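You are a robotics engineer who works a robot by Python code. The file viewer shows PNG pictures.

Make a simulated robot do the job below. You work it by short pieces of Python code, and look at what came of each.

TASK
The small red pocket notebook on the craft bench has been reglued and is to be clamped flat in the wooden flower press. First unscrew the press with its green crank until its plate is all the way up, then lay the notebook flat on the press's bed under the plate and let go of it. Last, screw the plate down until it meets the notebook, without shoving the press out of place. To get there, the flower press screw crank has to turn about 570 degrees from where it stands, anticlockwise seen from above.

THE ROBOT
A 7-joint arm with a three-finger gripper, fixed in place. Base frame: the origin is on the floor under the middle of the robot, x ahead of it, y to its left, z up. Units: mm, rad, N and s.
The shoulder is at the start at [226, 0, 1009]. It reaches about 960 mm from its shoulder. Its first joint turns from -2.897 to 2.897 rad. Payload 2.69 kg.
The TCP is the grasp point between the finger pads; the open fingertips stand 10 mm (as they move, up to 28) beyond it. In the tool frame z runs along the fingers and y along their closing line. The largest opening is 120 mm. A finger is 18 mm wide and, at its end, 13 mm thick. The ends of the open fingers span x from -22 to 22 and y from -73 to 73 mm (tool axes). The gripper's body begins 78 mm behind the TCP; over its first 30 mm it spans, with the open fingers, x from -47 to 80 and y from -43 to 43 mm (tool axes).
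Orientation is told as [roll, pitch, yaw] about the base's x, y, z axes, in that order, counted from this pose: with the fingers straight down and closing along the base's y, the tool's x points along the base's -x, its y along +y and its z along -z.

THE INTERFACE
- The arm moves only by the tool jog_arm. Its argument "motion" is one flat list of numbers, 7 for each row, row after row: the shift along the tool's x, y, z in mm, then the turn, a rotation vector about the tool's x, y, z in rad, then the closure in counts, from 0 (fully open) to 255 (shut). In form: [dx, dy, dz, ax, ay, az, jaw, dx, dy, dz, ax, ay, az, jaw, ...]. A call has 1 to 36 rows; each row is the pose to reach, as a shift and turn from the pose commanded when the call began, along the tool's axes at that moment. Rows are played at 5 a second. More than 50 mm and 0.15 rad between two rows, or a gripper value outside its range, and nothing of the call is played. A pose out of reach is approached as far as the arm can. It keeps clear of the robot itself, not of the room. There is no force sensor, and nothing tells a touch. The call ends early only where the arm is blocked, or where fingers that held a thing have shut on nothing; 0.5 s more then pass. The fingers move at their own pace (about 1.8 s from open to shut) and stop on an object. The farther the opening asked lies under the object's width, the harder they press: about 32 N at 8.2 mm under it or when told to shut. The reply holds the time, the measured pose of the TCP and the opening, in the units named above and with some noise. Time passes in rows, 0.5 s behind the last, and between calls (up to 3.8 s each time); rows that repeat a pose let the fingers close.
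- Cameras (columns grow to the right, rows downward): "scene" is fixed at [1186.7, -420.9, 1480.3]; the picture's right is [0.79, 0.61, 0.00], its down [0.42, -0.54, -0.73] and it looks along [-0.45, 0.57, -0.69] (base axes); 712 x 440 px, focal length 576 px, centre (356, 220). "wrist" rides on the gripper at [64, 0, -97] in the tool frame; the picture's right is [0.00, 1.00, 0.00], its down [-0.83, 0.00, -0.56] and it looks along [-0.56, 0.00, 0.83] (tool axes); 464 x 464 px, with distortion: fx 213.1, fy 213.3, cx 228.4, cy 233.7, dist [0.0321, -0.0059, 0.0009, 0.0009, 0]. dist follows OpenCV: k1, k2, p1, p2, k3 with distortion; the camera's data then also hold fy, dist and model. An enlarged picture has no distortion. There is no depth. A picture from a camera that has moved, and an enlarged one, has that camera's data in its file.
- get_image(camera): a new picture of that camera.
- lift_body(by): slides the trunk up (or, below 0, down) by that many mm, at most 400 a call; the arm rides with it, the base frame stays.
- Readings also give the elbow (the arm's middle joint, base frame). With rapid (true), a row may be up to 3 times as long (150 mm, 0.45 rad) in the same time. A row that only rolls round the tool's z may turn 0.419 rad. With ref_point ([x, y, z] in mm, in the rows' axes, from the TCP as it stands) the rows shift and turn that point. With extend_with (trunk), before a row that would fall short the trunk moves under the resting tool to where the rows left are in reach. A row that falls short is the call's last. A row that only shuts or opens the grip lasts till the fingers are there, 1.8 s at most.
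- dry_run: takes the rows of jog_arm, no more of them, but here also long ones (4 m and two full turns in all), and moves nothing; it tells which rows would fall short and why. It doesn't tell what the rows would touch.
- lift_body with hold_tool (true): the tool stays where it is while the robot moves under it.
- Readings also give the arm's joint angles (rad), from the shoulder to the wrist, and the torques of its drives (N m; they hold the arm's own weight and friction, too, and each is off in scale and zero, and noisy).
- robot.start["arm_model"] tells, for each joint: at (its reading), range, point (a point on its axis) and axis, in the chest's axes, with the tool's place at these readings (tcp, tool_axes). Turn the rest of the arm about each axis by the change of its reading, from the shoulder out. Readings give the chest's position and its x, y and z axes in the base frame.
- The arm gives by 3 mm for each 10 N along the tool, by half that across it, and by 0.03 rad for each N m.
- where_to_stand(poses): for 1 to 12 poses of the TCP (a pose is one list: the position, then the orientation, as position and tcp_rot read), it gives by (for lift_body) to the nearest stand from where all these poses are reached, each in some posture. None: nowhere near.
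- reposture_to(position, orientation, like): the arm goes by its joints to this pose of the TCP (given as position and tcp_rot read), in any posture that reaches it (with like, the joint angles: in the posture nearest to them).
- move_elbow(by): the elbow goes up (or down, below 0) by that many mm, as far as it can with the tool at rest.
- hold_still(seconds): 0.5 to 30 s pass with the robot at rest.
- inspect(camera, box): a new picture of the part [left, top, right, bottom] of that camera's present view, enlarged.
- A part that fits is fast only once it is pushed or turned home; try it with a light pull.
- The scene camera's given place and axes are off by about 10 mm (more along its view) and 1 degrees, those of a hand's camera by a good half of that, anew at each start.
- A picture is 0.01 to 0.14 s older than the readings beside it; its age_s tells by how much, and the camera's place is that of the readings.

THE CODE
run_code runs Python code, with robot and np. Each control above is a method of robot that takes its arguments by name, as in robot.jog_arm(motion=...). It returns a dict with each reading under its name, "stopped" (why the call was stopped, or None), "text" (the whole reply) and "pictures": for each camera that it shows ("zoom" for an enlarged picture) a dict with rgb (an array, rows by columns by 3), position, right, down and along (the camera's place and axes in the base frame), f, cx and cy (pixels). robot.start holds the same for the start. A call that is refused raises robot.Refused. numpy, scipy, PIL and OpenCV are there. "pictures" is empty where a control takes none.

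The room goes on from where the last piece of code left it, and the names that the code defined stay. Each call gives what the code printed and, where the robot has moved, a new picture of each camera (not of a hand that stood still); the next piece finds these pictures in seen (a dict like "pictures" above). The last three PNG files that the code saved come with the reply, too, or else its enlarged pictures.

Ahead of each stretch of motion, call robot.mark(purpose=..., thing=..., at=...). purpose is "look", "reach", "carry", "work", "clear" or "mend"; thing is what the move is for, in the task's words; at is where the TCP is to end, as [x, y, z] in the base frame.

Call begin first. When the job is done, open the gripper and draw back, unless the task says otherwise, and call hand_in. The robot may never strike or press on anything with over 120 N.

Request:
begin()

```text
The code runs in /workdir/runs/start0.
t: 0.0
position: [464.2, 177.0, 1029.8]
tcp_rot: [0.0, -0.001, 0.001]
opening: 120.0
joint angles: [-1.737, 1.756, 0.862, 2.19, -2.18, -1.998, -0.658]
joint torques: [0.24, 10.92, -7.75, -4.41, 0.19, 0.08, 0.04]
elbow: [195.8, 351.0, 1099.5]
trunk travel left (down, up): [-586.0, 27.0]
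chest position: [125.8, -0.6, 1008.5]
chest axes: [[1.0, 0.0, 0.0], [0.0, 1.0, 0.0], [0.0, 0.0, 1.0]]
at 0 s; pictures: scene, wrist
```

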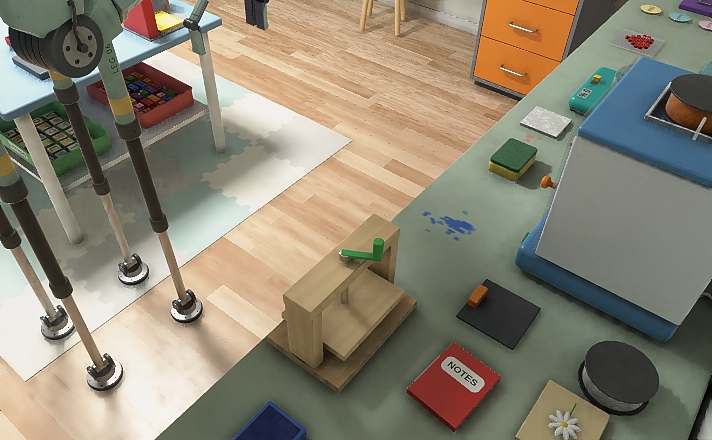

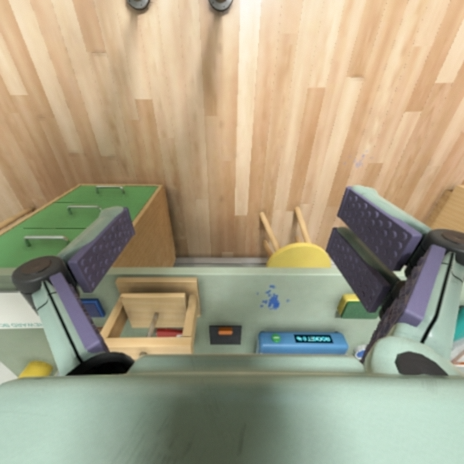

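```python
import json
print({k:(v if k!='pictures' else None) for k,v in robot.start.items()})
for c,p in robot.start['pictures'].items(): print(c,{k:v for k,v in p.items() if k!='rgb'})
from PIL import Image
z=robot.inspect(camera='scene',box=[250,195,450,405])
print(z.keys()); 
for c,p in z['pictures'].items(): print(c,p['rgb'].shape,{k:v for k,v in p.items() if k!='rgb'})
z2=robot.inspect(camera='scene',box=[390,325,520,440])
z3=robot.inspect(camera='wrist',box=[80,260,220,380])
```

```text
{'stopped': None, 'text': 't: 0.0\nposition: [464.2, 177.0, 1029.8]\ntcp_rot: [0.0, -0.001, 0.001]\nopening: 120.0\njoint angles: [-1.737, 1.756, 0.862, 2.19, -2.18, -1.998, -0.658]\njoint torques: [0.24, 10.92, -7.75, -4.41, 0.19, 0.08, 0.04]\nelbow: [195.8, 351.0, 1099.5]\ntrunk travel left (down, up): [-586.0, 27.0]\nchest position: [125.8, -0.6, 1008.5]\nchest axes: [[1.0, 0.0, 0.0], [0.0, 1.0, 0.0], [0.0, 0.0, 1.0]]', 't': 0.0, 'position': [464.2, 177.0, 1029.8], 'tcp_rot': [0.0, -0.001, 0.001], 'opening': 120.0, 'joint angles': [-1.737, 1.756, 0.862, 2.19, -2.18, -1.998, -0.658], 'joint torques': [0.24, 10.92, -7.75, -4.41, 0.19, 0.08, 0.04], 'elbow': [195.8, 351.0, 1099.5], 'trunk travel left (down, up)': [-586.0, 27.0], 'chest position': [125.8, -0.6, 1008.5], 'chest axes': [[1.0, 0.0, 0.0], [0.0, 1.0, 0.0], [0.0, 0.0, 1.0]], 'pictures': None, 'arm_model': {'at': [-1.73678, 1.75563, 0.86237, 2.19021, -2.18027, -1.99805, -0.65781], 'range': [[-2.86234, 2.86234], [-1.15192, 2.16421], [-2.56563, 2.56563], [0.03491, 2.56563], [-2.86234, 2.86234], [-2.00713, 2.00713], [-3.00197, 3.00197]], 'point': [[100.0, 0.0, 100.0], [100.0, 0.0, 0.0], [82.5, 104.7, 19.8], [68.7, 349.3, 88.7], [162.7, 313.1, 154.8], [339.0, 176.9, 256.2], [339.0, 176.9, 186.2]], 'axis': [[0.0, 0.0, -1.0], [0.9863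, 0.1652, 0.0], [-0.1624, 0.9695, 0.1837], [0.6187, 0.2451, -0.7464], [0.7202, -0.5567, 0.4141], [-0.6116, -0.7911, 0.0001], [-0.0003, 0.0001, -1.0]], 'slides': [False, False, False, False, False, False, False], 'tcp': [338.9, 176.9, 20.8], 'tool_axes': [[-1.0, 0.0003, 0.0003], [0.0003, 1.0, 0.0001], [-0.0003, 0.0001, -1.0]]}}
scene {'position': array([1186.7, -420.9, 1480.3]), 'right': array([0.7893, 0.614 , 0.    ]), 'down': array([ 0.4223, -0.5428, -0.7259]), 'along': array([-0.4457,  0.573 , -0.6878]), 'f': 575.7, 'cx': 356.0, 'cy': 220.0, 'age_s': 0.086}
wrist {'position': array([ 400.4,  175.5, 1127.6]), 'right': array([-0.0049,  1.    , -0.0015]), 'down': array([0.8317, 0.005 , 0.5552]), 'along': array([ 0.5552,  0.0015, -0.8318]), 'f': 213.1, 'cx': 228.4, 'cy': 233.7, 'fy': 213.3, 'dist': array([ 0.0321, -0.0059,  0.0009,  0.0009,  0.    ]), 'model': 'radial', 'age_s': 0.043}
dict_keys(['stopped', 'text', '2.10 times; it has an f, cx and cy of its own', 'pictures'])
zoom (440, 712, 3) {'position': array([1186.7, -420.9, 1480.3]), 'right': array([0.7893, 0.614 , 0.    ]), 'down': array([ 0.4223, -0.5428, -0.7259]), 'along': array([-0.4457,  0.573 , -0.6878]), 'f': 1206.2, 'cx': 368.6, 'cy': 52.4, 'age_s': 0.086}
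at 0 s; pictures: 002_zoom.png, 003_zoom.png, 004_zoom.png
```

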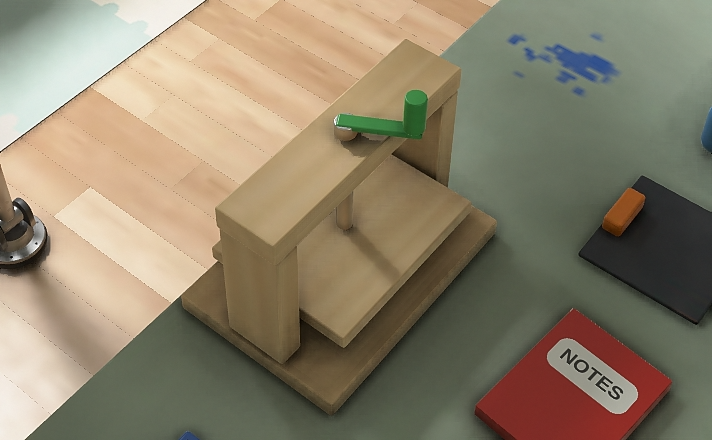

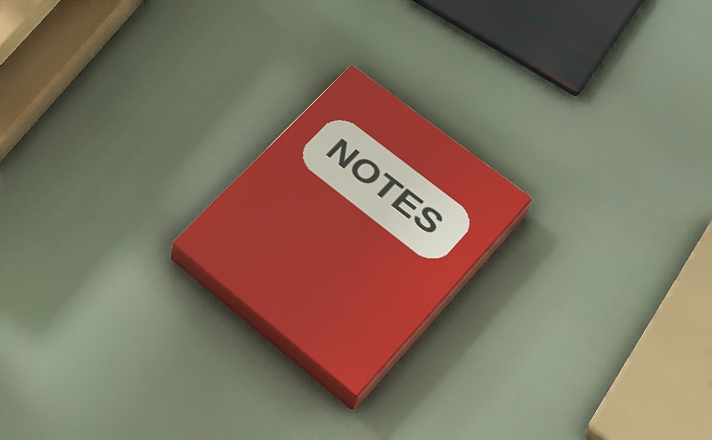

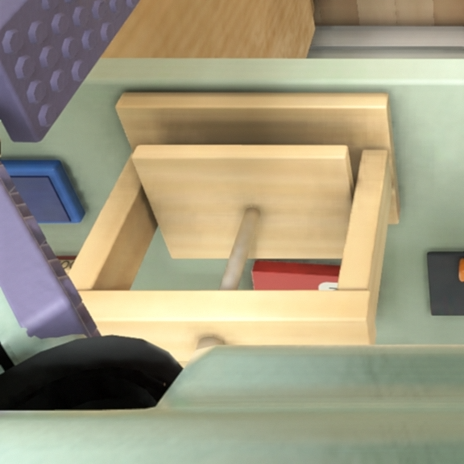

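```python
import cv2
def ray(p,u,v):
    if 'dist' in p and p.get('dist') is not None:
        K=np.array([[p['f'],0,p['cx']],[0,p.get('fy',p['f']),p['cy']],[0,0,1]])
        x,y=cv2.undistortPoints(np.array([[[u,v]]],float),K,np.array(p['dist']))[0,0]
    else:
        x=(u-p['cx'])/p['f']; y=(v-p['cy'])/p.get('fy',p['f'])
    d=np.array(p['right'])*x+np.array(p['down'])*y+np.array(p['along'])
    return np.array(p['position'],float), d/np.linalg.norm(d)
def proj(p,X):
    d=np.array(X,float)-p['position']
    x=d@p['right']/(d@p['along']); y=d@p['down']/(d@p['along'])
    if 'dist' in p and p.get('dist') is not None:
        k1,k2,p1,p2,k3=p['dist']; r=x*x+y*y; g=1+k1*r+k2*r*r+k3*r**3
        x,y=x*g+2*p1*x*y+p2*(r+2*x*x), y*g+p1*(r+2*y*y)+2*p2*x*y
    return np.array([p['cx']+p['f']*x,p['cy']+p.get('fy',p['f'])*y])
def tri(*rs):
    A=np.zeros((3,3));b=np.zeros(3)
    for o,d in rs:
        M=np.eye(3)-np.outer(d,d);A+=M;b+=M@o
    X=np.linalg.solve(A,b)
    return X,[round(float(np.linalg.norm(np.cross(X-o,d))),1) for o,d in rs]
def onz(p,u,v,z):
    o,d=ray(p,u,v); return o+d*(z-o[2])/d[2]
def zoom(cam,box):
    return robot.inspect(camera=cam,box=box)['pictures']['zoom']
np.set_printoptions(precision=1,suppress=True)
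S0=z['pictures']['zoom'];N0=z2['pictures']['zoom'];W0=z3['pictures']['zoom']
print({k:v for k,v in W0.items() if k!='rgb'})
S1=zoom('scene',[310,205,430,280])
S2=zoom('scene',[255,290,425,400])
W1=zoom('wrist',[100,270,210,365])
```

```text
{'position': array([ 400.4,  175.5, 1127.6]), 'right': array([-0.,  1., -0.]), 'down': array([0.8, 0. , 0.6]), 'along': array([ 0.6,  0. , -0.8]), 'f': 715.5, 'cx': 492.1, 'cy': -53.3, 'age_s': 0.043}
at 0 s; pictures: 005_zoom.png, 006_zoom.png, 007_zoom.png
```

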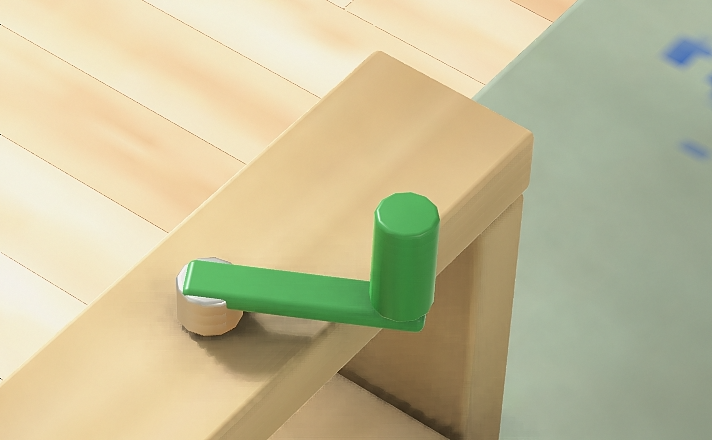

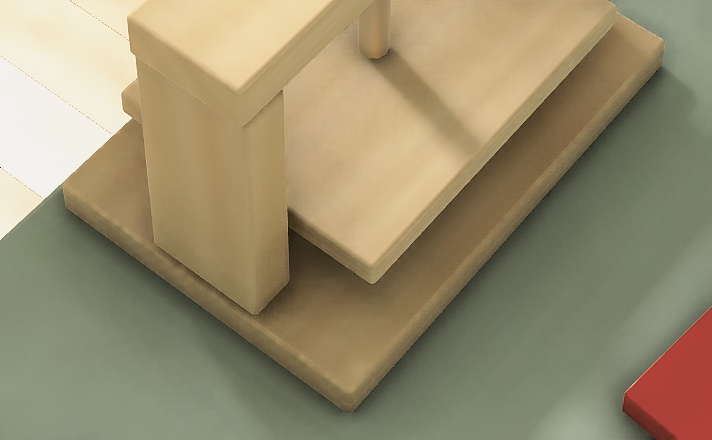

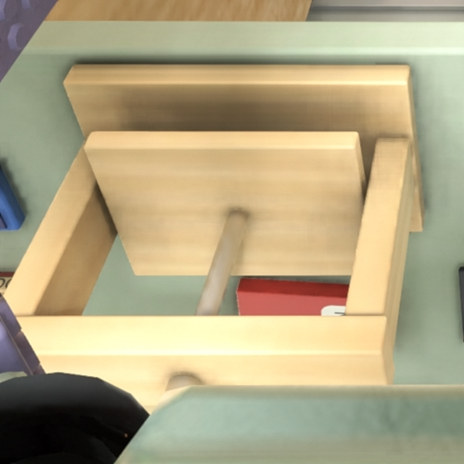

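```python
prs={'bed nl top':((W1,64,84),(S2,63,186)),'bed nl bot':((W1,72,65),(S2,65,207)),'bed fr top':((W1,423,231),(S2,664,41)),
'plate nl top':((W1,84,150),(S2,122,93)),'plate fl top':((W1,135,275),(S2,372,266)),'screw':((W1,238,214),(S2,374,50)),'beam nr top':((W1,384,352),(S1,379,50)),'nb':((W1,237,291),(N0,173,243))}
for k,(a,b) in prs.items(): print(k,*tri(ray(*a),ray(*b)))
```

```text
bed nl top [777.9 -99.3 765.3] [7.9, 7.9]
bed nl bot [ 777.  -100.   751.7] [7.5, 7.5]
bed fr top [912.7  96.3 763.5] [5.7, 5.7]
plate nl top [787.6 -73.9 803.5] [7.3, 7.3]
plate fl top [903.8 -74.4 801.6] [6.3, 6.3]
screw [845.   -0.9 801.1] [5.8, 5.8]
beam nr top [820.   99.9 894.4] [4.2, 4.2]
nb [987.4 -39.3 759.3] [6.3, 6.3]
at 0 s; pictures: none, as the robot has not moved
```

```python
for uv in [(173,243),(353,65),(531,200),(357,394)]: print('nb top',onz(N0,*uv,766))
for uv in [(171,258),(354,409),(527,214)]: print('nb bot',onz(N0,*uv,751))
for uv in [(63,186),(350,395),(664,41)]: print('bed top',onz(S2,*uv,764))
for uv in [(65,207),(350,413),(662,62)]: print('bed bot',onz(S2,*uv,751))
for uv in [(122,93),(372,266)]: print('plate top',onz(S2,*uv,802))
for uv in [(123,110),(372,284)]: print('plate bot',onz(S2,*uv,791))
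for uv in [(346,337),(472,202)]: print('plate top',onz(S0,*uv,802))
for uv in [(215,210),(273,247),(461,68),(406,40)]: print('beam top',onz(S0,*uv,894))
for uv in [(154,245),(257,316),(289,280)]: print('post bot',onz(S2,*uv,764))
for zz in (900,905,910,915): print(zz,'hub',onz(S1,207,280,zz),'knobbase',onz(S1,402,298,zz),'top',onz(S1,407,213,zz+30))
for uv in [(457,316),(486,279),(541,309),(513,349)]: print('black',onz(robot.start['pictures']['scene'],*uv,755))
for uv in [(549,380),(609,413),(517,435)]: print('card',onz(robot.start['pictures']['scene'],*uv,755))
for uv in [(515,262),(668,342)]: print('stove',onz(robot.start['pictures']['scene'],*uv,751))
zoom('scene',[400,40,712,360]); zoom('scene',[440,260,712,440]); zoom('scene',[0,0,300,400])
```

```text
nb top [986.8 -49.  766. ]
nb top [998.7  56.7 766. ]
nb top [1080.4   45.9  766. ]
nb top [1068.6  -57.9  766. ]
nb bot [985.5 -46.7 751. ]
nb bot [1068.2  -55.7  751. ]
nb bot [1079.8   49.5  751. ]
bed top [ 772.5 -105.1  764. ]
bed top [ 911.6 -106.6  764. ]
bed top [911.4  89.7 764. ]
bed bot [ 772.3 -105.8  751. ]
bed bot [ 911.  -106.3  751. ]
bed bot [911.7  89.6 751. ]
plate top [782.9 -79.3 802. ]
plate top [901.1 -80.5 802. ]
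plate bot [782.  -79.2 791. ]
plate bot [901.  -80.7 791. ]
plate top [901.8 -78.7 802. ]
plate top [902.7  66.  802. ]
beam top [ 818.9 -103.4  894. ]
beam top [ 866.1 -102.8  894. ]
beam top [867.3  94.6 894. ]
beam top [820.   94.1 894. ]
post bot [ 816.8 -103.3  764. ]
post bot [ 865.8 -102.7  764. ]
post bot [865.2 -84.4 764. ]
900 hub [838.6   0.9 900. ] knobbase [878.3  24.5 900. ] top [879.5  23.5 930. ]
905 hub [841.6  -2.7 905. ] knobbase [881.   20.6 905. ] top [882.3  19.4 935. ]
910 hub [844.6  -6.3 910. ] knobbase [883.6  16.8 910. ] top [885.1  15.4 940. ]
915 hub [847.6 -10.  915. ] knobbase [886.3  13.  915. ] top [887.9  11.4 945. ]
black [974.4 108.3 755. ]
black [973.4 203.4 755. ]
black [1071.8  201.4  755. ]
black [1070.9  106.8  755. ]
card [1134.7   91.1  755. ]
card [1220.    93.9  755. ]
card [1135.8  -10.9  755. ]
stove [992.8 271.2 751. ]
stove [1248.7  264.3  751. ]
at 0 s; pictures: 008_zoom.png, 009_zoom.png, 010_zoom.png
```

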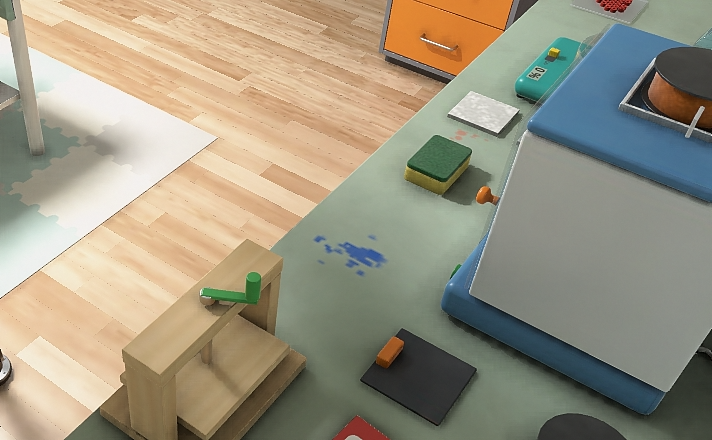

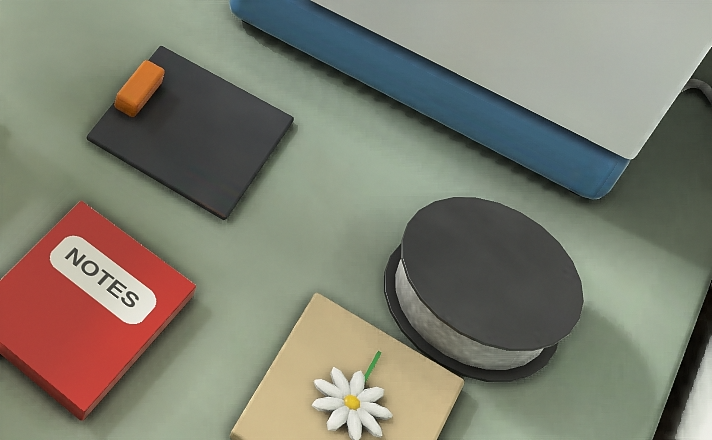

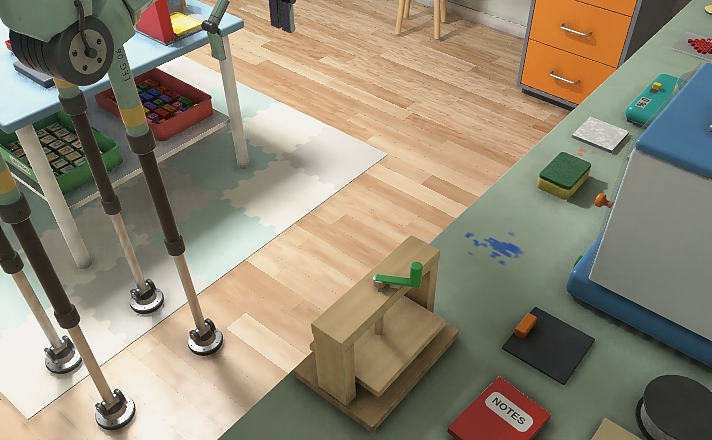

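```python
from scipy.spatial.transform import Rotation as Ro, Slerp
R0=np.diag([-1.,1,-1])
def RM(rpy): return Ro.from_euler('xyz',rpy).as_matrix()@R0
def RPY(R): return Ro.from_matrix(R@R0.T).as_euler('xyz')
cmd={'p':np.array([464.4,176.8,1029.6]),'R':RM([0,0,0]),'j':0}
def rows_of(poses):
    out=[]
    for p,R,j in poses:
        out+=list(cmd['R'].T@(np.array(p)-cmd['p']))+list(Ro.from_matrix(cmd['R'].T@R).as_rotvec())+[float(j)]
    return [float(x) for x in out]
LOG=[]
def go(poses,**kw):
    r=robot.jog_arm(motion=rows_of(poses),**kw)
    p,R,j=poses[-1]; cmd.update(p=np.array(p,float),R=R,j=j)
    LOG.append((dict(cmd),r)); print(r['text']); print('stopped',r['stopped'],'err',np.array(r['position'])-cmd['p'])
    return r
def line(p,R,j,n,frm=None,ease=True):
    p0,Ra,j0=frm if frm else (cmd['p'],cmd['R'],cmd['j'])
    sl=Slerp([0,1],Ro.from_matrix([Ra,R])); out=[]
    for i in range(1,n+1):
        t=i/n
        if ease: t=0.5*t+0.5*t*t*(3-2*t)
        out.append((np.array(p0)+(np.array(p)-p0)*t,sl(min(t,1)).as_matrix(),round(j0+(j-j0)*t)))
    return out
def dry(poses): 
    r=robot.dry_run(motion=rows_of(poses)); print(r['text']); return r
dry([((885,20,1000),RM([0,0,0]),0),((890,0,945),RM([0,0,0]),0),((890,0,990),RM([0,0,0]),0)])
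for th in (10,15,18,20,25,30):
    for x in (1005,1015,1033):
        print(th,x,robot.where_to_stand(poses=[[x,3,772,0,-np.radians(th),-0.11]])['text'])
F1=zoom('wrist',[50,180,170,300]);F2=zoom('wrist',[310,175,450,315])
```

```text
every row is in reach
10 1005 by: None
10 1015 by: None
10 1033 by: None
15 1005 by: None
15 1015 by: None
15 1033 by: None
18 1005 by: None
18 1015 by: None
18 1033 by: None
20 1005 by: None
20 1015 by: None
20 1033 by: None
25 1005 by: 0.0
25 1015 by: None
25 1033 by: None
30 1005 by: 0.0
30 1015 by: 0.0
30 1033 by: None
at 0 s; pictures: scene, wrist, 030_zoom.png, 031_zoom.png
```

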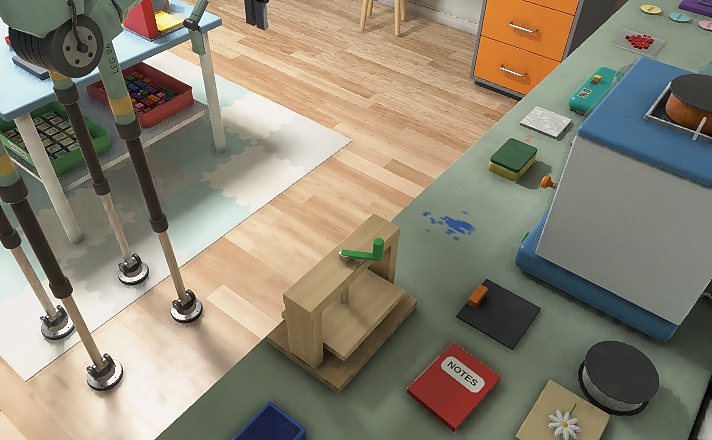

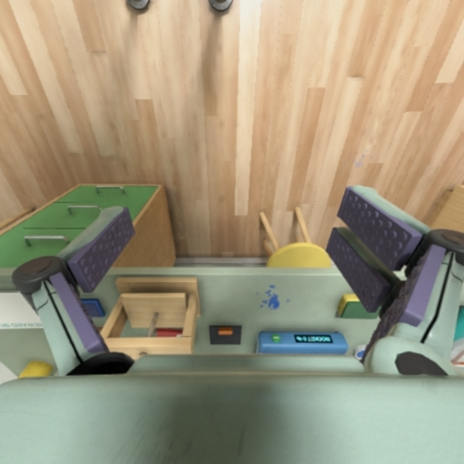

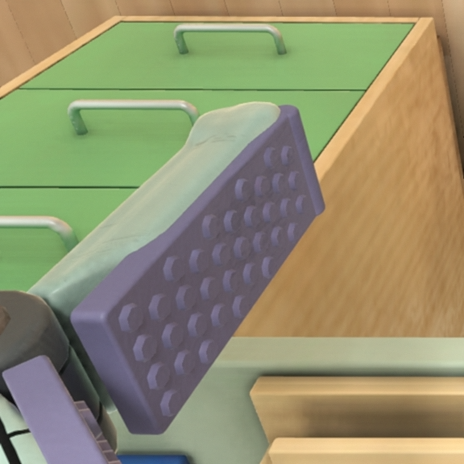

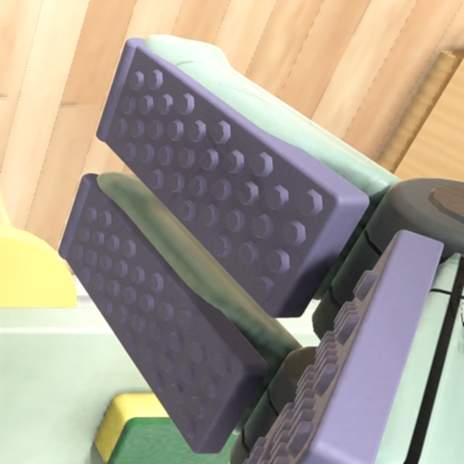

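```python
AM=robot.start['arm_model']
def fk(q,chest=(125.8,-0.6,1008.5)):
    T=np.eye(4); pts=[];ax=[]
    for i in range(7):
        a=np.array(AM['axis'][i]);a=a/np.linalg.norm(a);p=np.array(AM['point'][i])
        pts.append(T[:3,:3]@p+T[:3,3]+chest); ax.append(T[:3,:3]@a)
        R=Ro.from_rotvec(a*(q[i]-AM['at'][i])).as_matrix();M=np.eye(4);M[:3,:3]=R;M[:3,3]=p-R@p;T=T@M
    return T[:3,:3]@AM['tcp']+T[:3,3]+chest, T[:3,:3]@np.array(AM['tool_axes']).T, np.array(pts),np.array(ax)
print(fk([0]*7))
for th in (15,18,20,22,25,30):
  for x in (1005,1015):
    print('--',th,x); dry([((885,20,1030),RM([0,0,0]),0),((x-10,3,1000),RM([0,-np.radians(th+10),-0.11]),0),((x,3,772),RM([0,-np.radians(th),-0.11]),0)])
# finger tips on the plane of their pads
for P,uv,y in [(F1,(296,108),-60),(F1,(325,208),-60),(F1,(104,320),-60),(F1,(165,432),-60),(F2,(127,40),60),(F2,(97,135),60),(F2,(84,175),60),(F2,(59,252),60),(F2,(338,200),60),(F2,(275,316),60)]:
    o,d=ray(P,*uv); o=R0@(o-cmd['p']); d=R0@d; print(uv,o+d*(y-o[1])/d[1])
```

```text
(array([225.8,  -0.5,  53.1]), array([[-1., -0., -0.],
       [-0.,  1., -0.],
       [ 0., -0., -1.]]), array([[ 225.8,   -0.6, 1108.5],
       [ 225.8,   -0.6, 1008.5],
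       [ 225.8,   -0.6,  900.5],
       [ 261. ,   -0.6,  648.5],
       [ 225.8,   -0.6,  533.3],
       [ 225.8,   -0.5,  288.5],
       [ 225.9,   -0.5,  218.5]]), array([[ 0.,  0., -1.],
       [-0., -1.,  0.],
       [-0.,  0., -1.],
       [ 0., -1., -0.],
       [-0., -0., -1.],
       [ 0., -1.,  0.],
       [-0., -0., -1.]]))
-- 15 1005
every row is in reach
-- 15 1015
every row is in reach
-- 18 1005
every row is in reach
-- 18 1015
every row is in reach
-- 20 1005
every row is in reach
-- 20 1015
every row is in reach
-- 22 1005
every row is in reach
-- 22 1015
every row is in reach
-- 25 1005
every row is in reach
-- 25 1015
every row is in reach
-- 30 1005
every row is in reach
-- 30 1015
every row is in reach
(296, 108) [  6.9 -60.   14.2]
(325, 208) [-11.3 -60.   14.4]
(104, 320) [  7.7 -60.  -34.7]
(165, 432) [ -9.4 -60.  -34.2]
(127, 40) [22.4 60.   8.7]
(97, 135) [ 5.6 60.   8.4]
(84, 175) [-2.4 60.   8.4]
(59, 252) [-19.6  60.    8.4]
(338, 200) [ 23.6  60.  -37.8]
(275, 316) [  7.9  60.  -38.2]
at 0 s; pictures: scene, wrist
```

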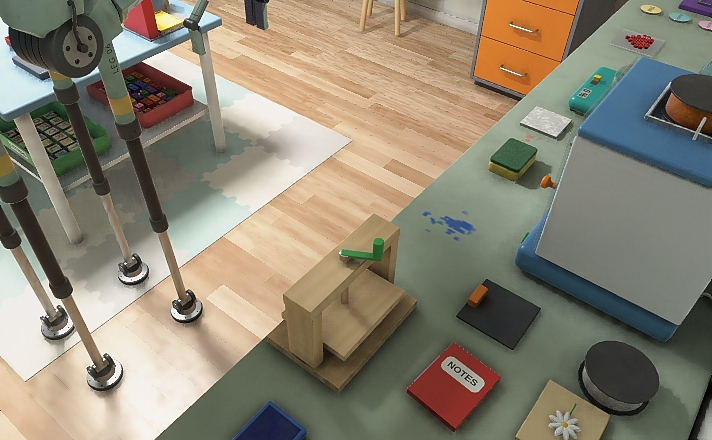

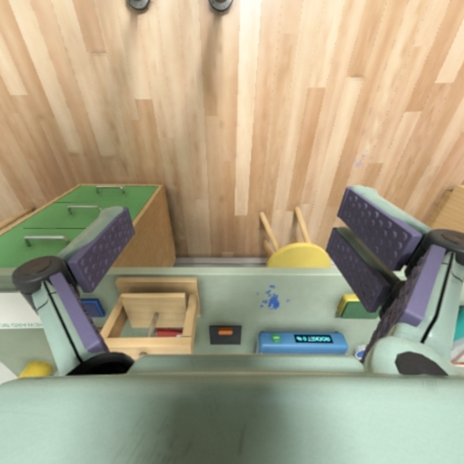

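```python
robot.mark(purpose='reach',thing='green crank of the flower press',at=[885,20,950])
V0=dict(r=robot.start,cmd=dict(cmd),w=robot.start['pictures']['wrist'])
r=go(line((780,58,1020),RM([0,0,0]),30,10))
V1=dict(r=r,cmd=dict(cmd),w=robot.get_image(camera='wrist')['pictures']['wrist'])
```

```text
t: 2.5
position: [781.1, 58.0, 1022.3]
tcp_rot: [0.0, 0.004, -0.001]
opening: 107.0
joint angles: [-0.827, 1.998, 1.429, 1.316, -1.962, -1.805, -0.565]
joint torques: [-0.58, 16.38, -10.07, -3.62, 0.34, 0.14, 0.02]
elbow: [472.7, 215.9, 1162.4]
joints allow a turn about the tool's z of: [3.491, -2.443]
trunk travel left (down, up): [-586.0, 27.0]
chest position: [126.3, 0.5, 1008.4]
chest axes: [[1.0, 0.0, 0.0001], [0.0, 1.0, -0.0001], [-0.0001, 0.0001, 1.0]]
stopped None err [1.1 0.  2.3]
at 2 s; pictures: scene, wrist
```

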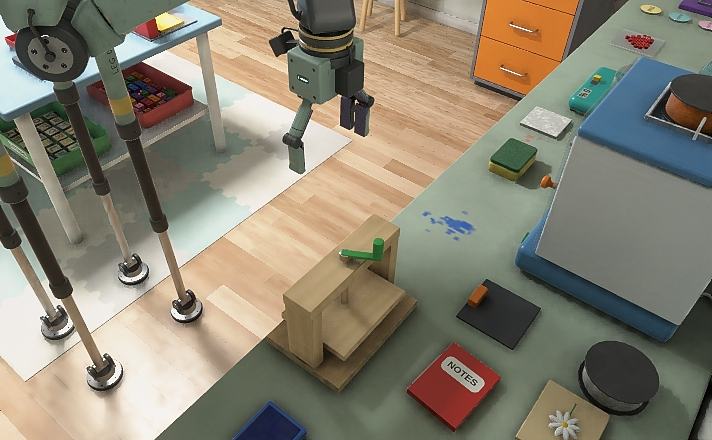

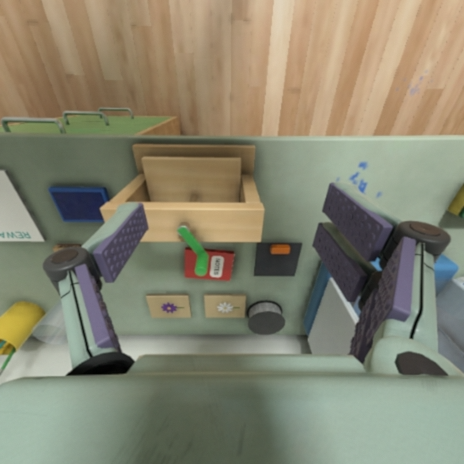

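```python
V1['A']=zoom('wrist',[100,125,280,305]);V1['B']=zoom('wrist',[165,210,245,290]);V1['S']=zoom('scene',[260,70,400,185])
print({k:v for k,v in V1['A'].items() if k!='rgb'}, {k:v for k,v in V1['w'].items() if k!='rgb'},{k:v for k,v in seen['wrist'].items() if k!='rgb'}, robot.get_image(camera='wrist')['text'])
```

```text
{'position': array([ 717.5,   56. , 1120.3]), 'right': array([-0.,  1.,  0.]), 'down': array([0.8, 0. , 0.6]), 'along': array([ 0.6,  0. , -0.8]), 'f': 553.3, 'cx': 330.3, 'cy': 279.9, 'age_s': 0.031} {'position': array([ 717.5,   56. , 1120.3]), 'right': array([-0.,  1.,  0.]), 'down': array([0.8, 0. , 0.6]), 'along': array([ 0.6,  0. , -0.8]), 'f': 213.1, 'cx': 228.4, 'cy': 233.7, 'fy': 213.3, 'dist': array([ 0., -0.,  0.,  0.,  0.]), 'model': 'radial', 'age_s': 0.031} {'position': array([ 717.5,   56. , 1120.3]), 'right': array([-0.,  1.,  0.]), 'down': array([0.8, 0. , 0.6]), 'along': array([ 0.6,  0. , -0.8]), 'f': 213.1, 'cx': 228.4, 'cy': 233.7, 'fy': 213.3, 'dist': array([ 0., -0.,  0.,  0.,  0.]), 'model': 'radial', 'age_s': 0.031} taken
at 2 s; pictures: 049_zoom.png, 050_zoom.png, 051_zoom.png
```

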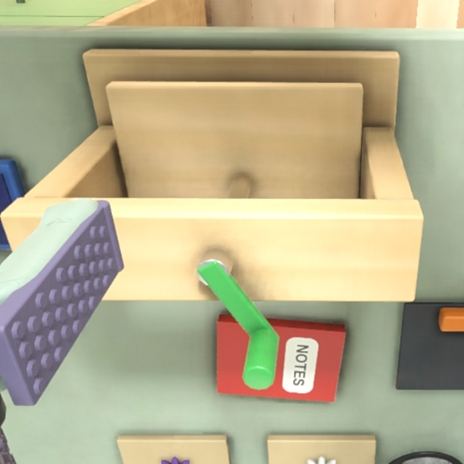

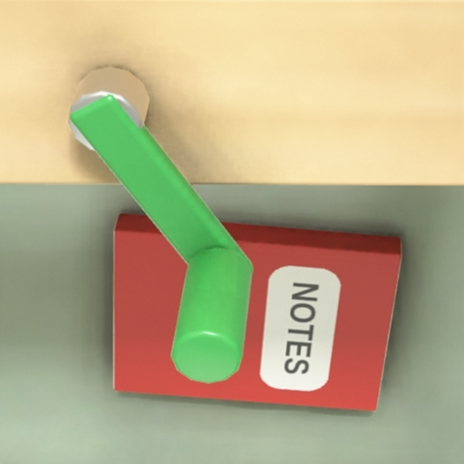

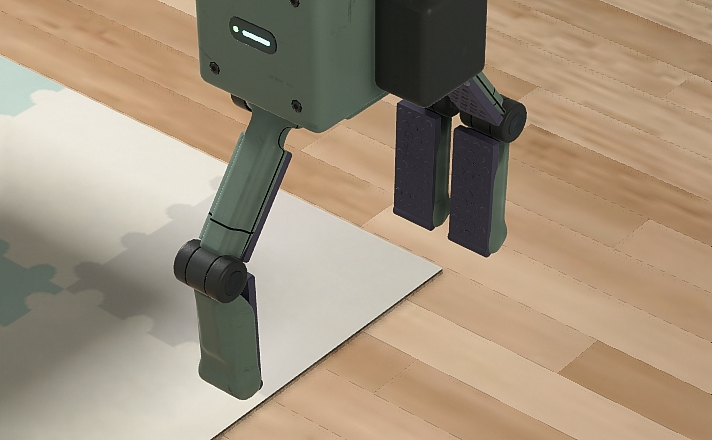

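```python
V1['F1']=zoom('wrist',[75,190,175,290]);V1['F2']=zoom('wrist',[295,175,425,305]);V1['C']=zoom('wrist',[120,125,270,255])
```

```text
at 2 s; pictures: 053_zoom.png, 054_zoom.png, 055_zoom.png
```

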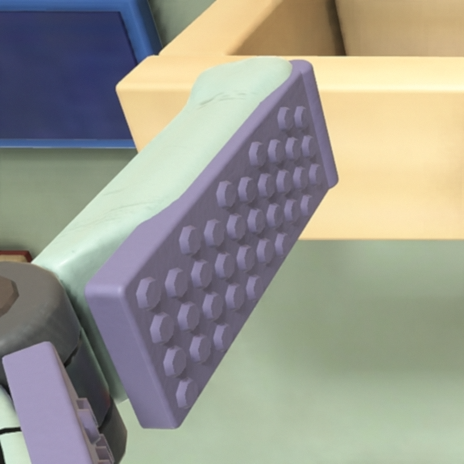

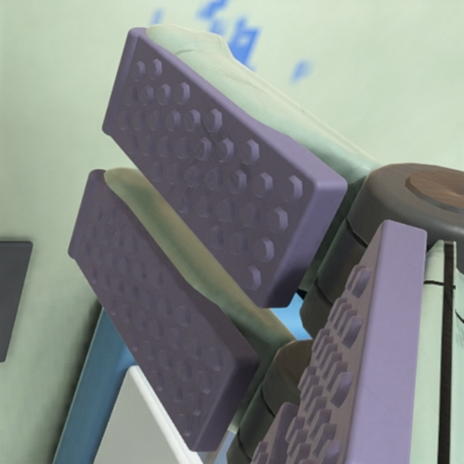

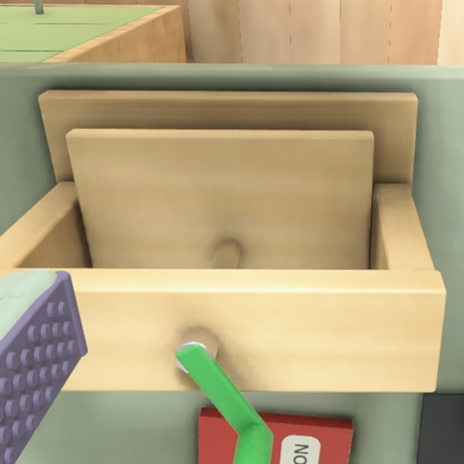

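```python
from scipy.optimize import least_squares
print(fk(r['joint angles'],r['chest position'])[0])
P0=dict(px=845,py=0,pyaw=0,zb=750,zbed=764,bx=70,by=98,plx=60,ply=73,zpl=802,plt=11,bmx=24,bmy=98,zbm=894,bmt=22,
 kx=886,ky=20,kz=945,hz=908,nx=1033,ny=0,nyaw=-.11,nhx=41,nhy=52,nt=15,f120=10,f107=14,inset=0.7)
for c in 'ws':
    for i in range(6): P0[c+str(i)]=0.
PRI={**{'w%d'%i:(0,3 if i<3 else .008) for i in range(6)},**{'s%d'%i:(0,10 if i<3 else .015) for i in range(6)},'f120':(10,.7),'inset':(.7,.5)}
def cor(p,P):
    c='s' if abs(p['position'][2]-1480.3)<.2 and abs(p['position'][0]-1186.7)<.2 else 'w'
    M=np.array([p['right'],p['down'],p['along']]).T
    q=dict(p);q['position']=p['position']+M@[P[c+str(i)] for i in range(3)]
    M=M@Ro.from_rotvec([P[c+str(i)] for i in range(3,6)]).as_matrix()
    q['right'],q['down'],q['along']=M.T;return q
def pr(P,x,y,z): c,s=np.cos(P['pyaw']),np.sin(P['pyaw']);return np.array([P['px']+c*x-s*y,P['py']+s*x+c*y,z])
def nbp(P,sx,sy,t): c,s=np.cos(P['nyaw']),np.sin(P['nyaw']);x=sx*P['nhx'];y=sy*P['nhy'];return np.array([P['nx']+c*x-s*y,P['ny']+s*x+c*y,P['zb']+t*P['nt']])
bed=lambda sx,sy,t:(lambda P:pr(P,sx*P['bx'],sy*P['by'],P['zbed'] if t else P['zb']))
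pla=lambda sx,sy,t:(lambda P:pr(P,sx*P['plx'],sy*P['ply'],P['zpl']-(0 if t else P['plt'])))
bea=lambda sx,sy,t:(lambda P:pr(P,sx*P['bmx'],sy*P['bmy'],P['zbm']-(0 if t else P['bmt'])))
nb=lambda sx,sy,t:(lambda P:nbp(P,sx,sy,t))
knob=lambda P:np.array([P['kx'],P['ky'],P['kz']])
hub=lambda P:pr(P,0,0,P['hz'])
def fin(V,x,sy,key,dz=0):
    rr=V['r'];R=RM(rr['tcp_rot'])
    return lambda P:np.array(rr['position'])+R@[x,sy*(rr['opening']/2+P['inset']),P[key]+dz]
OBS=[]
def add(f,*os):
    for o in os: OBS.append((f,)+o)
A,B,C=V1['A'],V1['B'],V1['C']
add(bed(-1,-1,1),(W1,64,84),(S2,63,186),(C,38,97));add(bed(-1,-1,0),(W1,72,65),(S2,65,207),(C,47,90))
add(bed(-1,1,1),(C,418,100),(W1,410,84));add(bed(-1,1,0),(C,415,93),(W1,410,66))
add(bed(1,1,1),(W1,423,231),(S2,664,41));add(bed(1,-1,1),(S2,350,395));add(bed(1,-1,0),(S2,350,413))
add(pla(-1,-1,1),(W1,84,150),(S2,121,93),(C,65,136));add(pla(-1,1,1),(C,374,138),(W1,358,150));add(pla(-1,-1,0),(C,73,128),(W1,91,131),(S2,123,110));add(pla(-1,1,0),(C,372,130),(W1,359,131))
add(pla(1,-1,1),(W1,135,275),(S2,372,266));add(pla(1,-1,0),(S2,372,285));add(pla(1,1,1),(S0,472,202))
add(bea(-1,1,1),(W1,384,352),(S1,379,49),(C,446,292),(A,423,217));add(bea(-1,1,0),(C,440,271),(W1,387,317));add(bea(1,1,1),(C,436,392),(S1,534,131),(A,415,302))
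add(bea(-1,-1,1),(V1['F1'],115,85),(S2,127,15));add(bea(1,-1,1),(S2,239,94));add(bea(1,-1,0),(S2,245,127));add(bea(1,1,0),(S1,528,187))
add(knob,(B,205,357),(S1,407,213));add(hub,(B,105,122),(S1,208,282))
add(nb(-1,-1,1),(B,114,229),(N0,173,243),(W1,237,291));add(nb(-1,1,1),(B,401,254),(N0,353,65));add(nb(1,1,1),(B,377,410),(N0,531,200));add(nb(1,-1,1),(B,113,390),(N0,357,394))
add(nb(-1,-1,0),(B,119,213),(N0,171,258));add(nb(-1,1,0),(B,401,237));add(nb(1,-1,0),(N0,354,409))
add(fin(V0,8.7,-1,'f120'),(F1,296,107));add(fin(V0,-8.7,-1,'f120'),(F1,325,209));add(fin(V0,21.7,1,'f120'),(F2,127,39));add(fin(V0,4.3,1,'f120'),(F2,96,137));add(fin(V0,-4.3,1,'f120'),(F2,84,174));add(fin(V0,-21.7,1,'f120'),(F2,59,254))
add(fin(V1,8.7,-1,'f107'),(V1['F1'],310,61));add(fin(V1,-8.7,-1,'f107'),(V1['F1'],339,184),(V1['S'],263,385));add(fin(V1,21.7,1,'f107'),(V1['F2'],131,28),(V1['S'],393,211));add(fin(V1,4.3,1,'f107'),(V1['F2'],102,131),(V1['S'],431,231));add(fin(V1,-4.3,1,'f107'),(V1['F2'],91,170),(V1['S'],448,238));add(fin(V1,-21.7,1,'f107'),(V1['F2'],68,255),(V1['S'],487,257))
def solve(P0,show=True):
    ks=list(P0)
    def res(v):
        P=dict(zip(ks,v));cs={}
        o=[]
        for f,p,u,w in OBS:
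            if id(p) not in cs: cs[id(p)]=cor(p,P)
            o+=list((proj(cs[id(p)],f(P))-[u,w])/1.5)
        return np.array(o+[(P[k]-m)/s for k,(m,s) in PRI.items()])
    s=least_squares(res,[P0[k] for k in ks],loss='soft_l1',x_scale='jac')
    P=dict(zip(ks,s.x));sd=np.sqrt(np.diag(np.linalg.pinv(s.jac.T@s.jac)))
    if show:
        print(', '.join('%s=%.4g±%.1g'%(k,P[k],e) if abs(P[k])<1 else '%s=%.1f±%.1f'%(k,P[k],e) for k,e in zip(ks,sd)))
        e=np.linalg.norm(res(s.x)[:2*len(OBS)].reshape(-1,2),axis=1)*1.5;print('rms',np.sqrt((e**2).mean()),[(OBS[i][2:],round(e[i],1)) for i in np.argsort(-e)[:6]])
    return P
P=solve(P0)
```

```text
[ 782.3   57.7 1022.1]
px=858.8±0.3, py=0.6172±0.3, pyaw=-0.002026±0.002, zb=740.6±1.5, zbed=754.4±1.4, bx=68.8±0.3, by=99.3±0.3, plx=58.9±0.3, ply=74.3±0.3, zpl=793.8±1.3, plt=11.8±0.8, bmx=24.2±0.2, bmy=99.1±0.3, zbm=888.4±1.0, bmt=18.9±0.6, kx=897.5±0.5, ky=22.4±0.3, kz=930.6±0.9, hz=900.1±1.0, nx=1049.0±0.7, ny=12.3±0.5, nyaw=-0.1065±0.004, nhx=41.7±0.3, nhy=54.4±0.3, nt=10.2±0.6, f120=10.1±0.7, f107=15.9±0.8, inset=-0.06861±0.2, w0=-2.1±0.3, w1=0.9519±0.5, w2=-1.0±0.8, w3=0.004961±0.002, w4=0.00531±0.002, w5=0.001192±0.001, s0=0.8221±2, s1=6.0±2.8, s2=1.1±2.1, s3=-0.003353±0.003, s4=0.0169±0.003, s5=-0.01452±0.001
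rms 1.5996389479864983 [((310, 61), np.float64(4.1)), ((91, 170), np.float64(3.6)), ((245, 127), np.float64(3.4)), ((339, 184), np.float64(3.1)), ((384, 352), np.float64(3.0)), ((531, 200), np.float64(2.7))]
at 2 s; pictures: none, as the robot has not moved
```

```python
robot.mark(purpose='reach',thing='green crank of the flower press',at=[897,22,938])
def view(r): return dict(r=r,cmd=dict(cmd),w=robot.get_image(camera='wrist')['pictures']['wrist'],s=robot.get_image(camera='scene')['pictures']['scene'])
r=go(line((897,22,978),RM([0,0,0]),165,6))
V2=view(r)
V2['A']=zoom('wrist',[90,40,350,300]);V2['B']=zoom('wrist',[170,110,290,230]);V2['S']=zoom('scene',[320,170,440,280])
```

```text
t: 4.2
position: [896.6, 23.5, 979.5]
tcp_rot: [0.0, 0.004, -0.003]
opening: 42.2
joint angles: [-0.386, 1.892, 1.592, 0.672, -1.792, -1.812, -0.307]
joint torques: [-0.31, 21.68, -6.28, -2.06, 0.28, 0.13, 0.03]
elbow: [556.3, 95.5, 1122.9]
joints allow a turn about the tool's z of: [3.316, -2.618]
trunk travel left (down, up): [-586.0, 27.0]
chest position: [125.6, 0.3, 1010.1]
chest axes: [[1.0, 0.0, 0.0002], [0.0, 1.0, -0.0001], [-0.0002, 0.0001, 1.0]]
stopped None err [-0.4  1.5  1.5]
at 4 s; pictures: scene, wrist, 059_zoom.png, 060_zoom.png, 061_zoom.png
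```

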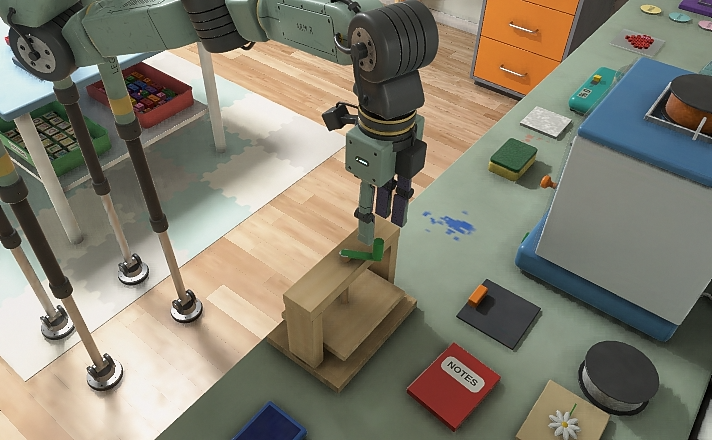

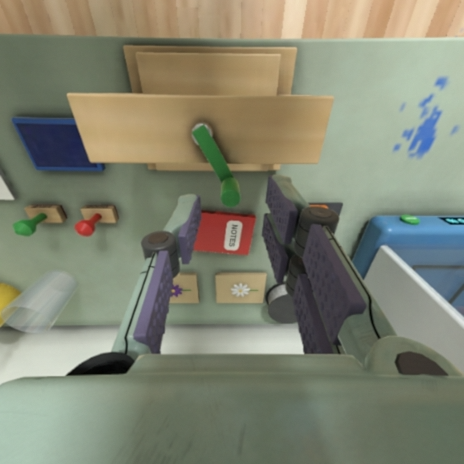

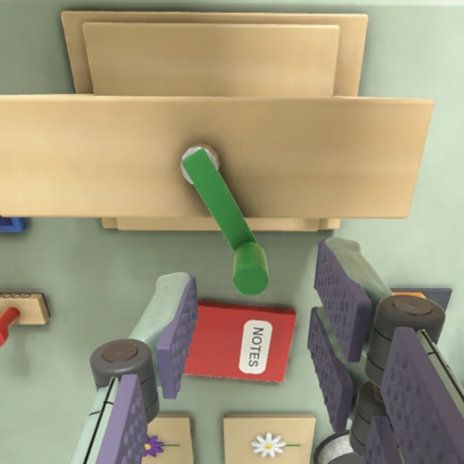

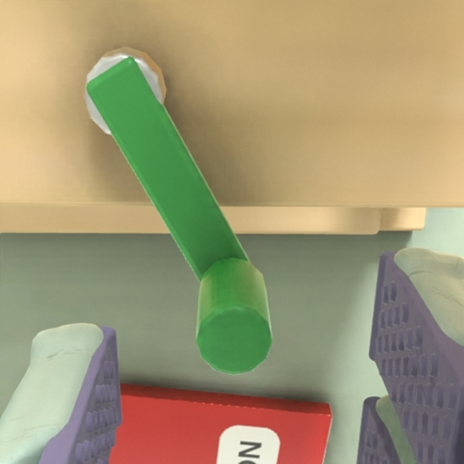

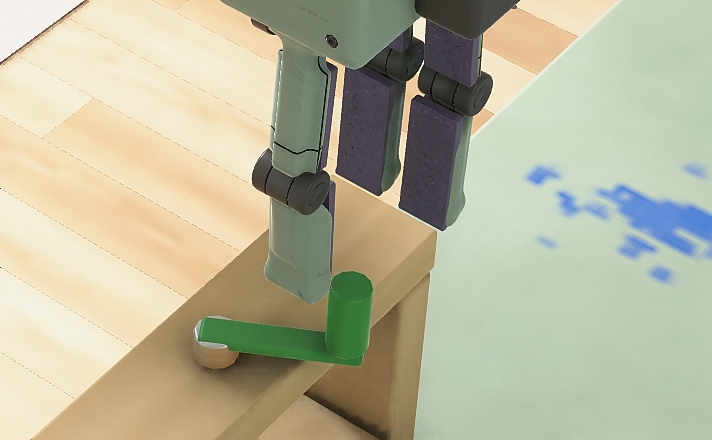

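```python
V2['N']=zoom('wrist',[185,195,265,275]);V2['L']=zoom('wrist',[55,35,205,185]);V2['R']=zoom('wrist',[195,35,345,185])
```

```text
at 4 s; pictures: 063_zoom.png, 064_zoom.png, 065_zoom.png
```

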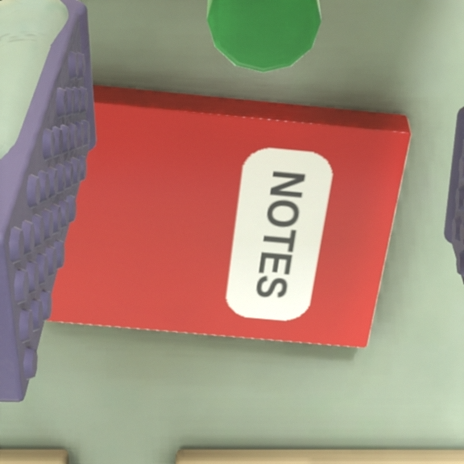

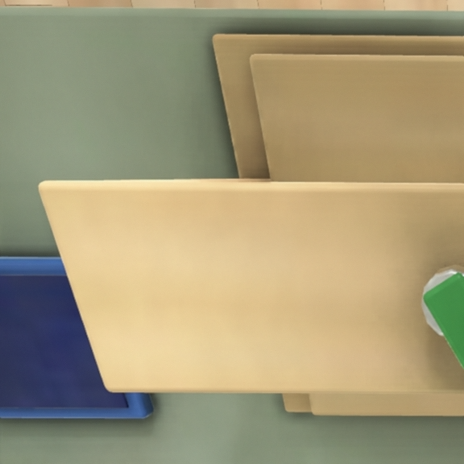

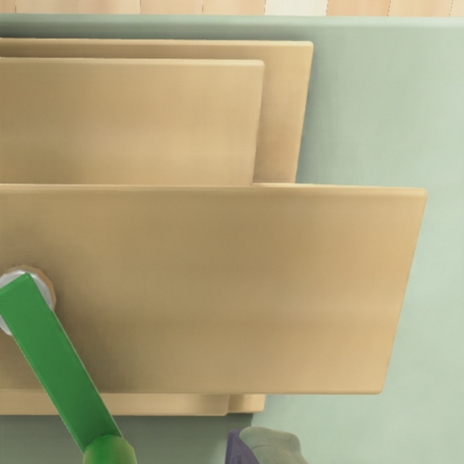

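```python
L,R_,B2,N2,SS=V2['L'],V2['R'],V2['B'],V2['N'],V2['S']
add(bed(-1,-1,1),(L,212,34));add(bed(1,-1,1),(L,285,412));add(bed(-1,1,1),(R_,314,41));add(bed(1,1,1),(R_,264,412))
add(pla(-1,-1,1),(L,249,54));add(pla(1,-1,1),(L,312,415));add(pla(-1,1,1),(R_,265,60));add(pla(1,1,1),(R_,227,415))
add(bea(-1,-1,1),(L,37,181));add(bea(1,-1,1),(L,106,392));add(bea(-1,1,1),(R_,428,187));add(bea(1,1,1),(R_,382,394))
add(knob,(B2,234,340),(SS,351,287));add(hub,(B2,123,95))
add(nb(-1,1,1),(N2,411,133));add(nb(-1,1,0),(N2,407,116));add(nb(1,1,1),(N2,367,348))
P['f42']=27
add(fin(V2,8.7,-1,'f42'),(B2,116,328));add(fin(V2,-8.7,-1,'f42'),(B2,122,422));add(fin(V2,21.7,1,'f42'),(B2,380,254),(SS,335,173));add(fin(V2,4.3,1,'f42'),(B2,369,355),(SS,380,196));add(fin(V2,-4.3,1,'f42'),(B2,364,398),(SS,398,207));add(fin(V2,-21.7,1,'f42'),(SS,444,232))
P=solve(P)
def diam(p,u1,u2,v,X):
    q=cor(p,P);return abs(u2-u1)/q['f']*((X-q['position'])@q['along'])
print('knob d',diam(B2,195,273,340,knob(P)),diam(S1,375,440,213,knob(P)),'hub d',diam(B2,86,160,95,hub(P)))
print('r',np.hypot(P['kx']-P['px'],P['ky']-P['py']),np.degrees(np.arctan2(P['ky']-P['py'],P['kx']-P['px'])))
for a,b in [((B2,131,58),(S1,194,260)),((B2,88,85),(S1,184,294))]: print(tri(ray(cor(a[0],P),*a[1:]),ray(cor(b[0],P),*b[1:])))
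for uv in [(131,58),(249,261),(88,85),(199,279)]: print(onz(cor(B2,P),*uv,902))
```

```text
px=859.6±0.2, py=0.3738±0.2, pyaw=-8.486e-05±0.001, zb=739.4±1.1, zbed=753.5±1.1, bx=69.5±0.3, by=99.8±0.3, plx=59.4±0.2, ply=74.7±0.2, zpl=792.8±1.0, plt=11.6±0.7, bmx=24.6±0.2, bmy=99.7±0.2, zbm=887.9±0.9, bmt=18.7±0.6, kx=898.7±0.4, ky=22.4±0.3, kz=930.2±1.0, hz=899.6±0.9, nx=1050.9±0.5, ny=12.4±0.4, nyaw=-0.1073±0.003, nhx=42.0±0.3, nhy=54.7±0.2, nt=9.8±0.7, f120=10.1±0.7, f107=16.0±0.8, inset=0.3679±0.2, w0=-2.4±0.2, w1=1.1±0.4, w2=-2.1±0.7, w3=0.005805±0.001, w4=0.006572±0.001, w5=0.0004687±0.001, s0=1.7±2.3, s1=6.6±2.5, s2=-3.8±1.5, s3=-0.003175±0.003, s4=0.0164±0.003, s5=-0.01562±0.001, f42=28.2±0.8
rms 1.9536909698195084 [((310, 61), np.float64(5.3)), ((131, 28), np.float64(4.2)), ((91, 170), np.float64(4.1)), ((367, 348), np.float64(4.0)), ((122, 422), np.float64(3.6)), ((339, 184), np.float64(3.4))]
knob d 15.260646350763771 14.728940993568244 hub d 14.839913365645227
r 44.883154467907346 29.415890076071612
(array([852.9,   2.5, 901.1]), [0.1, 0.1])
(array([857.7,  -6.6, 900.2]), [0.2, 0.2])
[852.8   2.5 902. ]
[892.8  26.2 902. ]
[857.6  -6.2 902. ]
[896.9  15.2 902. ]
at 4 s; pictures: none, as the robot has not moved
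```

```python
robot.mark(purpose='reach',thing='green crank of the flower press',at=[898.7,21.5,937])
I=RM([0,0,0])
ps=line((898.7,21.4,937),I,190,4); ps.append((ps[-1][0],I,229))
r=go(ps)
V3=view(r)
V3['B']=zoom('wrist',[160,110,300,250]);V3['S']=zoom('scene',[320,190,440,280])
```

```text
t: 6.0
position: [899.1, 21.1, 936.9]
tcp_rot: [0.002, 0.004, -0.003]
opening: 13.6
joint angles: [-0.426, 1.845, 1.613, 0.77, -1.791, -1.742, -0.354]
joint torques: [-0.25, 21.63, -7.32, -2.11, 0.15, 0.03, 0.05]
elbow: [557.5, 110.9, 1107.8]
joints allow a turn about the tool's z of: [3.316, -2.618]
trunk travel left (down, up): [-586.0, 27.0]
chest position: [125.7, 0.2, 1010.1]
chest axes: [[1.0, 0.0, -0.0001], [0.0, 1.0, 0.0], [0.0001, 0.0, 1.0]]
stopped None err [ 0.4 -0.3 -0.1]
at 6 s; pictures: scene, wrist, 069_zoom.png, 070_zoom.png
```

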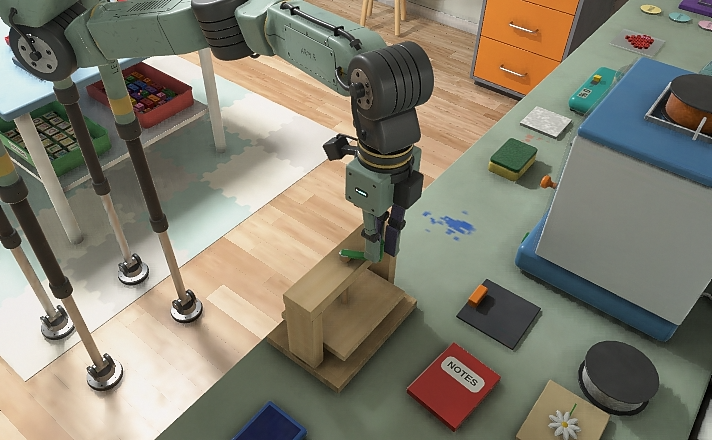

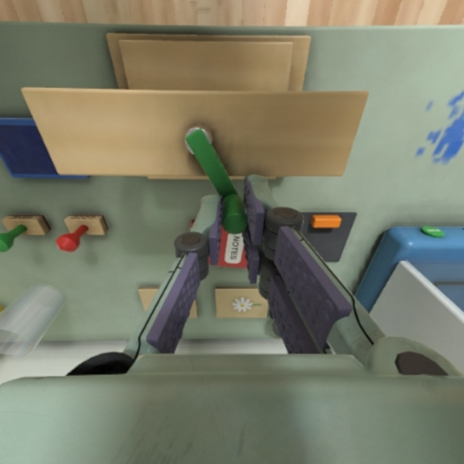

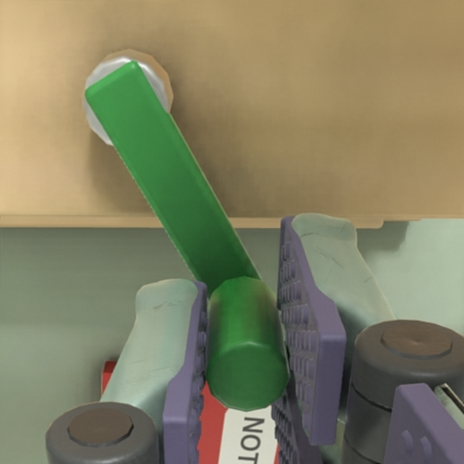

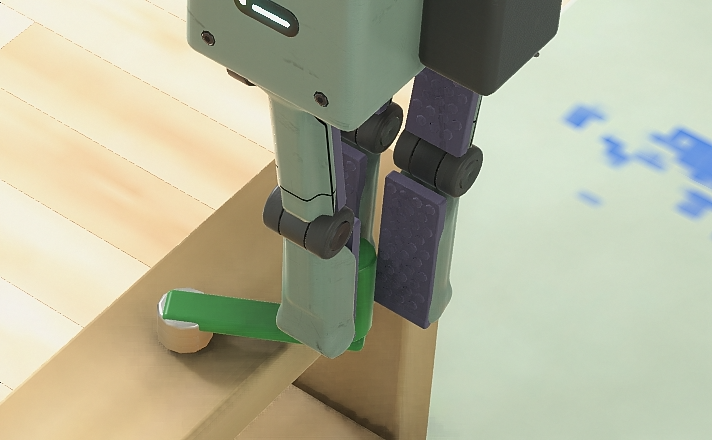

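```python
CX,CY,RAD=859.6,-0.3,45.0
def kp(a,z=937): return np.array([CX+RAD*np.cos(np.radians(a)),CY+RAD*np.sin(np.radians(a)),z])
def arc(a0,a1,zf=lambda a:937,step=10,j=229):
    n=int(np.ceil(abs(a1-a0)/step));return [(kp(a,zf(a)),I,j) for a in np.linspace(a0,a1,n+1)[1:]]
def grad(im):
    g=cv2.GaussianBlur(im.astype(np.float32),(0,0),1.2)
    return np.sqrt((cv2.Sobel(g,-1,1,0)**2+cv2.Sobel(g,-1,0,1)**2).sum(2))
def track(a,b,u,v,h=22,s=25):
    ga,gb=grad(a['rgb']),grad(b['rgb']);gb=cv2.copyMakeBorder(gb,80,80,80,80,cv2.BORDER_CONSTANT)
    m=cv2.matchTemplate(gb[v-h-s+80:v+h+s+81,u-h-s+80:u+h+s+81],ga[v-h:v+h+1,u-h:u+h+1],cv2.TM_CCOEFF_NORMED)
    _,mx,_,l=cv2.minMaxLoc(m);return l[0]-s,l[1]-s,round(mx,2)
def chk():
    n=zoom('scene',[255,290,425,400]);q=cor(S2,P)
    for u,v in [(66,192),(350,400),(660,48)]:
        du,dv,m=track(S2,n,u,v);print('bed corner shift mm',(onz(q,u+du,v+dv,750)-onz(q,u,v,750))[:2],m)
    return n
robot.mark(purpose='work',thing='green crank of the flower press',at=list(kp(120)))
r=go(arc(29.4,120));V4=view(r)
chk();V4['B']=zoom('wrist',[120,130,300,310]);V4['S']=zoom('scene',[300,190,420,280])
```

```text
t: 8.3
position: [837.4, 39.2, 936.0]
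tcp_rot: [0.006, -0.001, 0.001]
opening: 13.7
joint angles: [-0.684, 1.869, 1.546, 1.196, -1.838, -1.702, -0.534]
joint torques: [0.17, 17.7, -9.08, -2.1, -0.25, -0.47, 0.1]
elbow: [513.9, 188.9, 1114.6]
joints allow a turn about the tool's z of: [3.491, -2.618]
trunk travel left (down, up): [-586.0, 27.0]
chest position: [125.5, 0.2, 1010.5]
chest axes: [[1.0, 0.0, 0.0002], [0.0, 1.0, 0.0], [-0.0002, 0.0, 1.0]]
stopped None err [ 0.3  0.5 -1. ]
bed corner shift mm [0. 0.] 1.0
bed corner shift mm [0. 0.] 0.97
bed corner shift mm [0. 0.] 0.89
at 8 s; pictures: scene, wrist, 075_zoom.png, 076_zoom.png, 077_zoom.png
```

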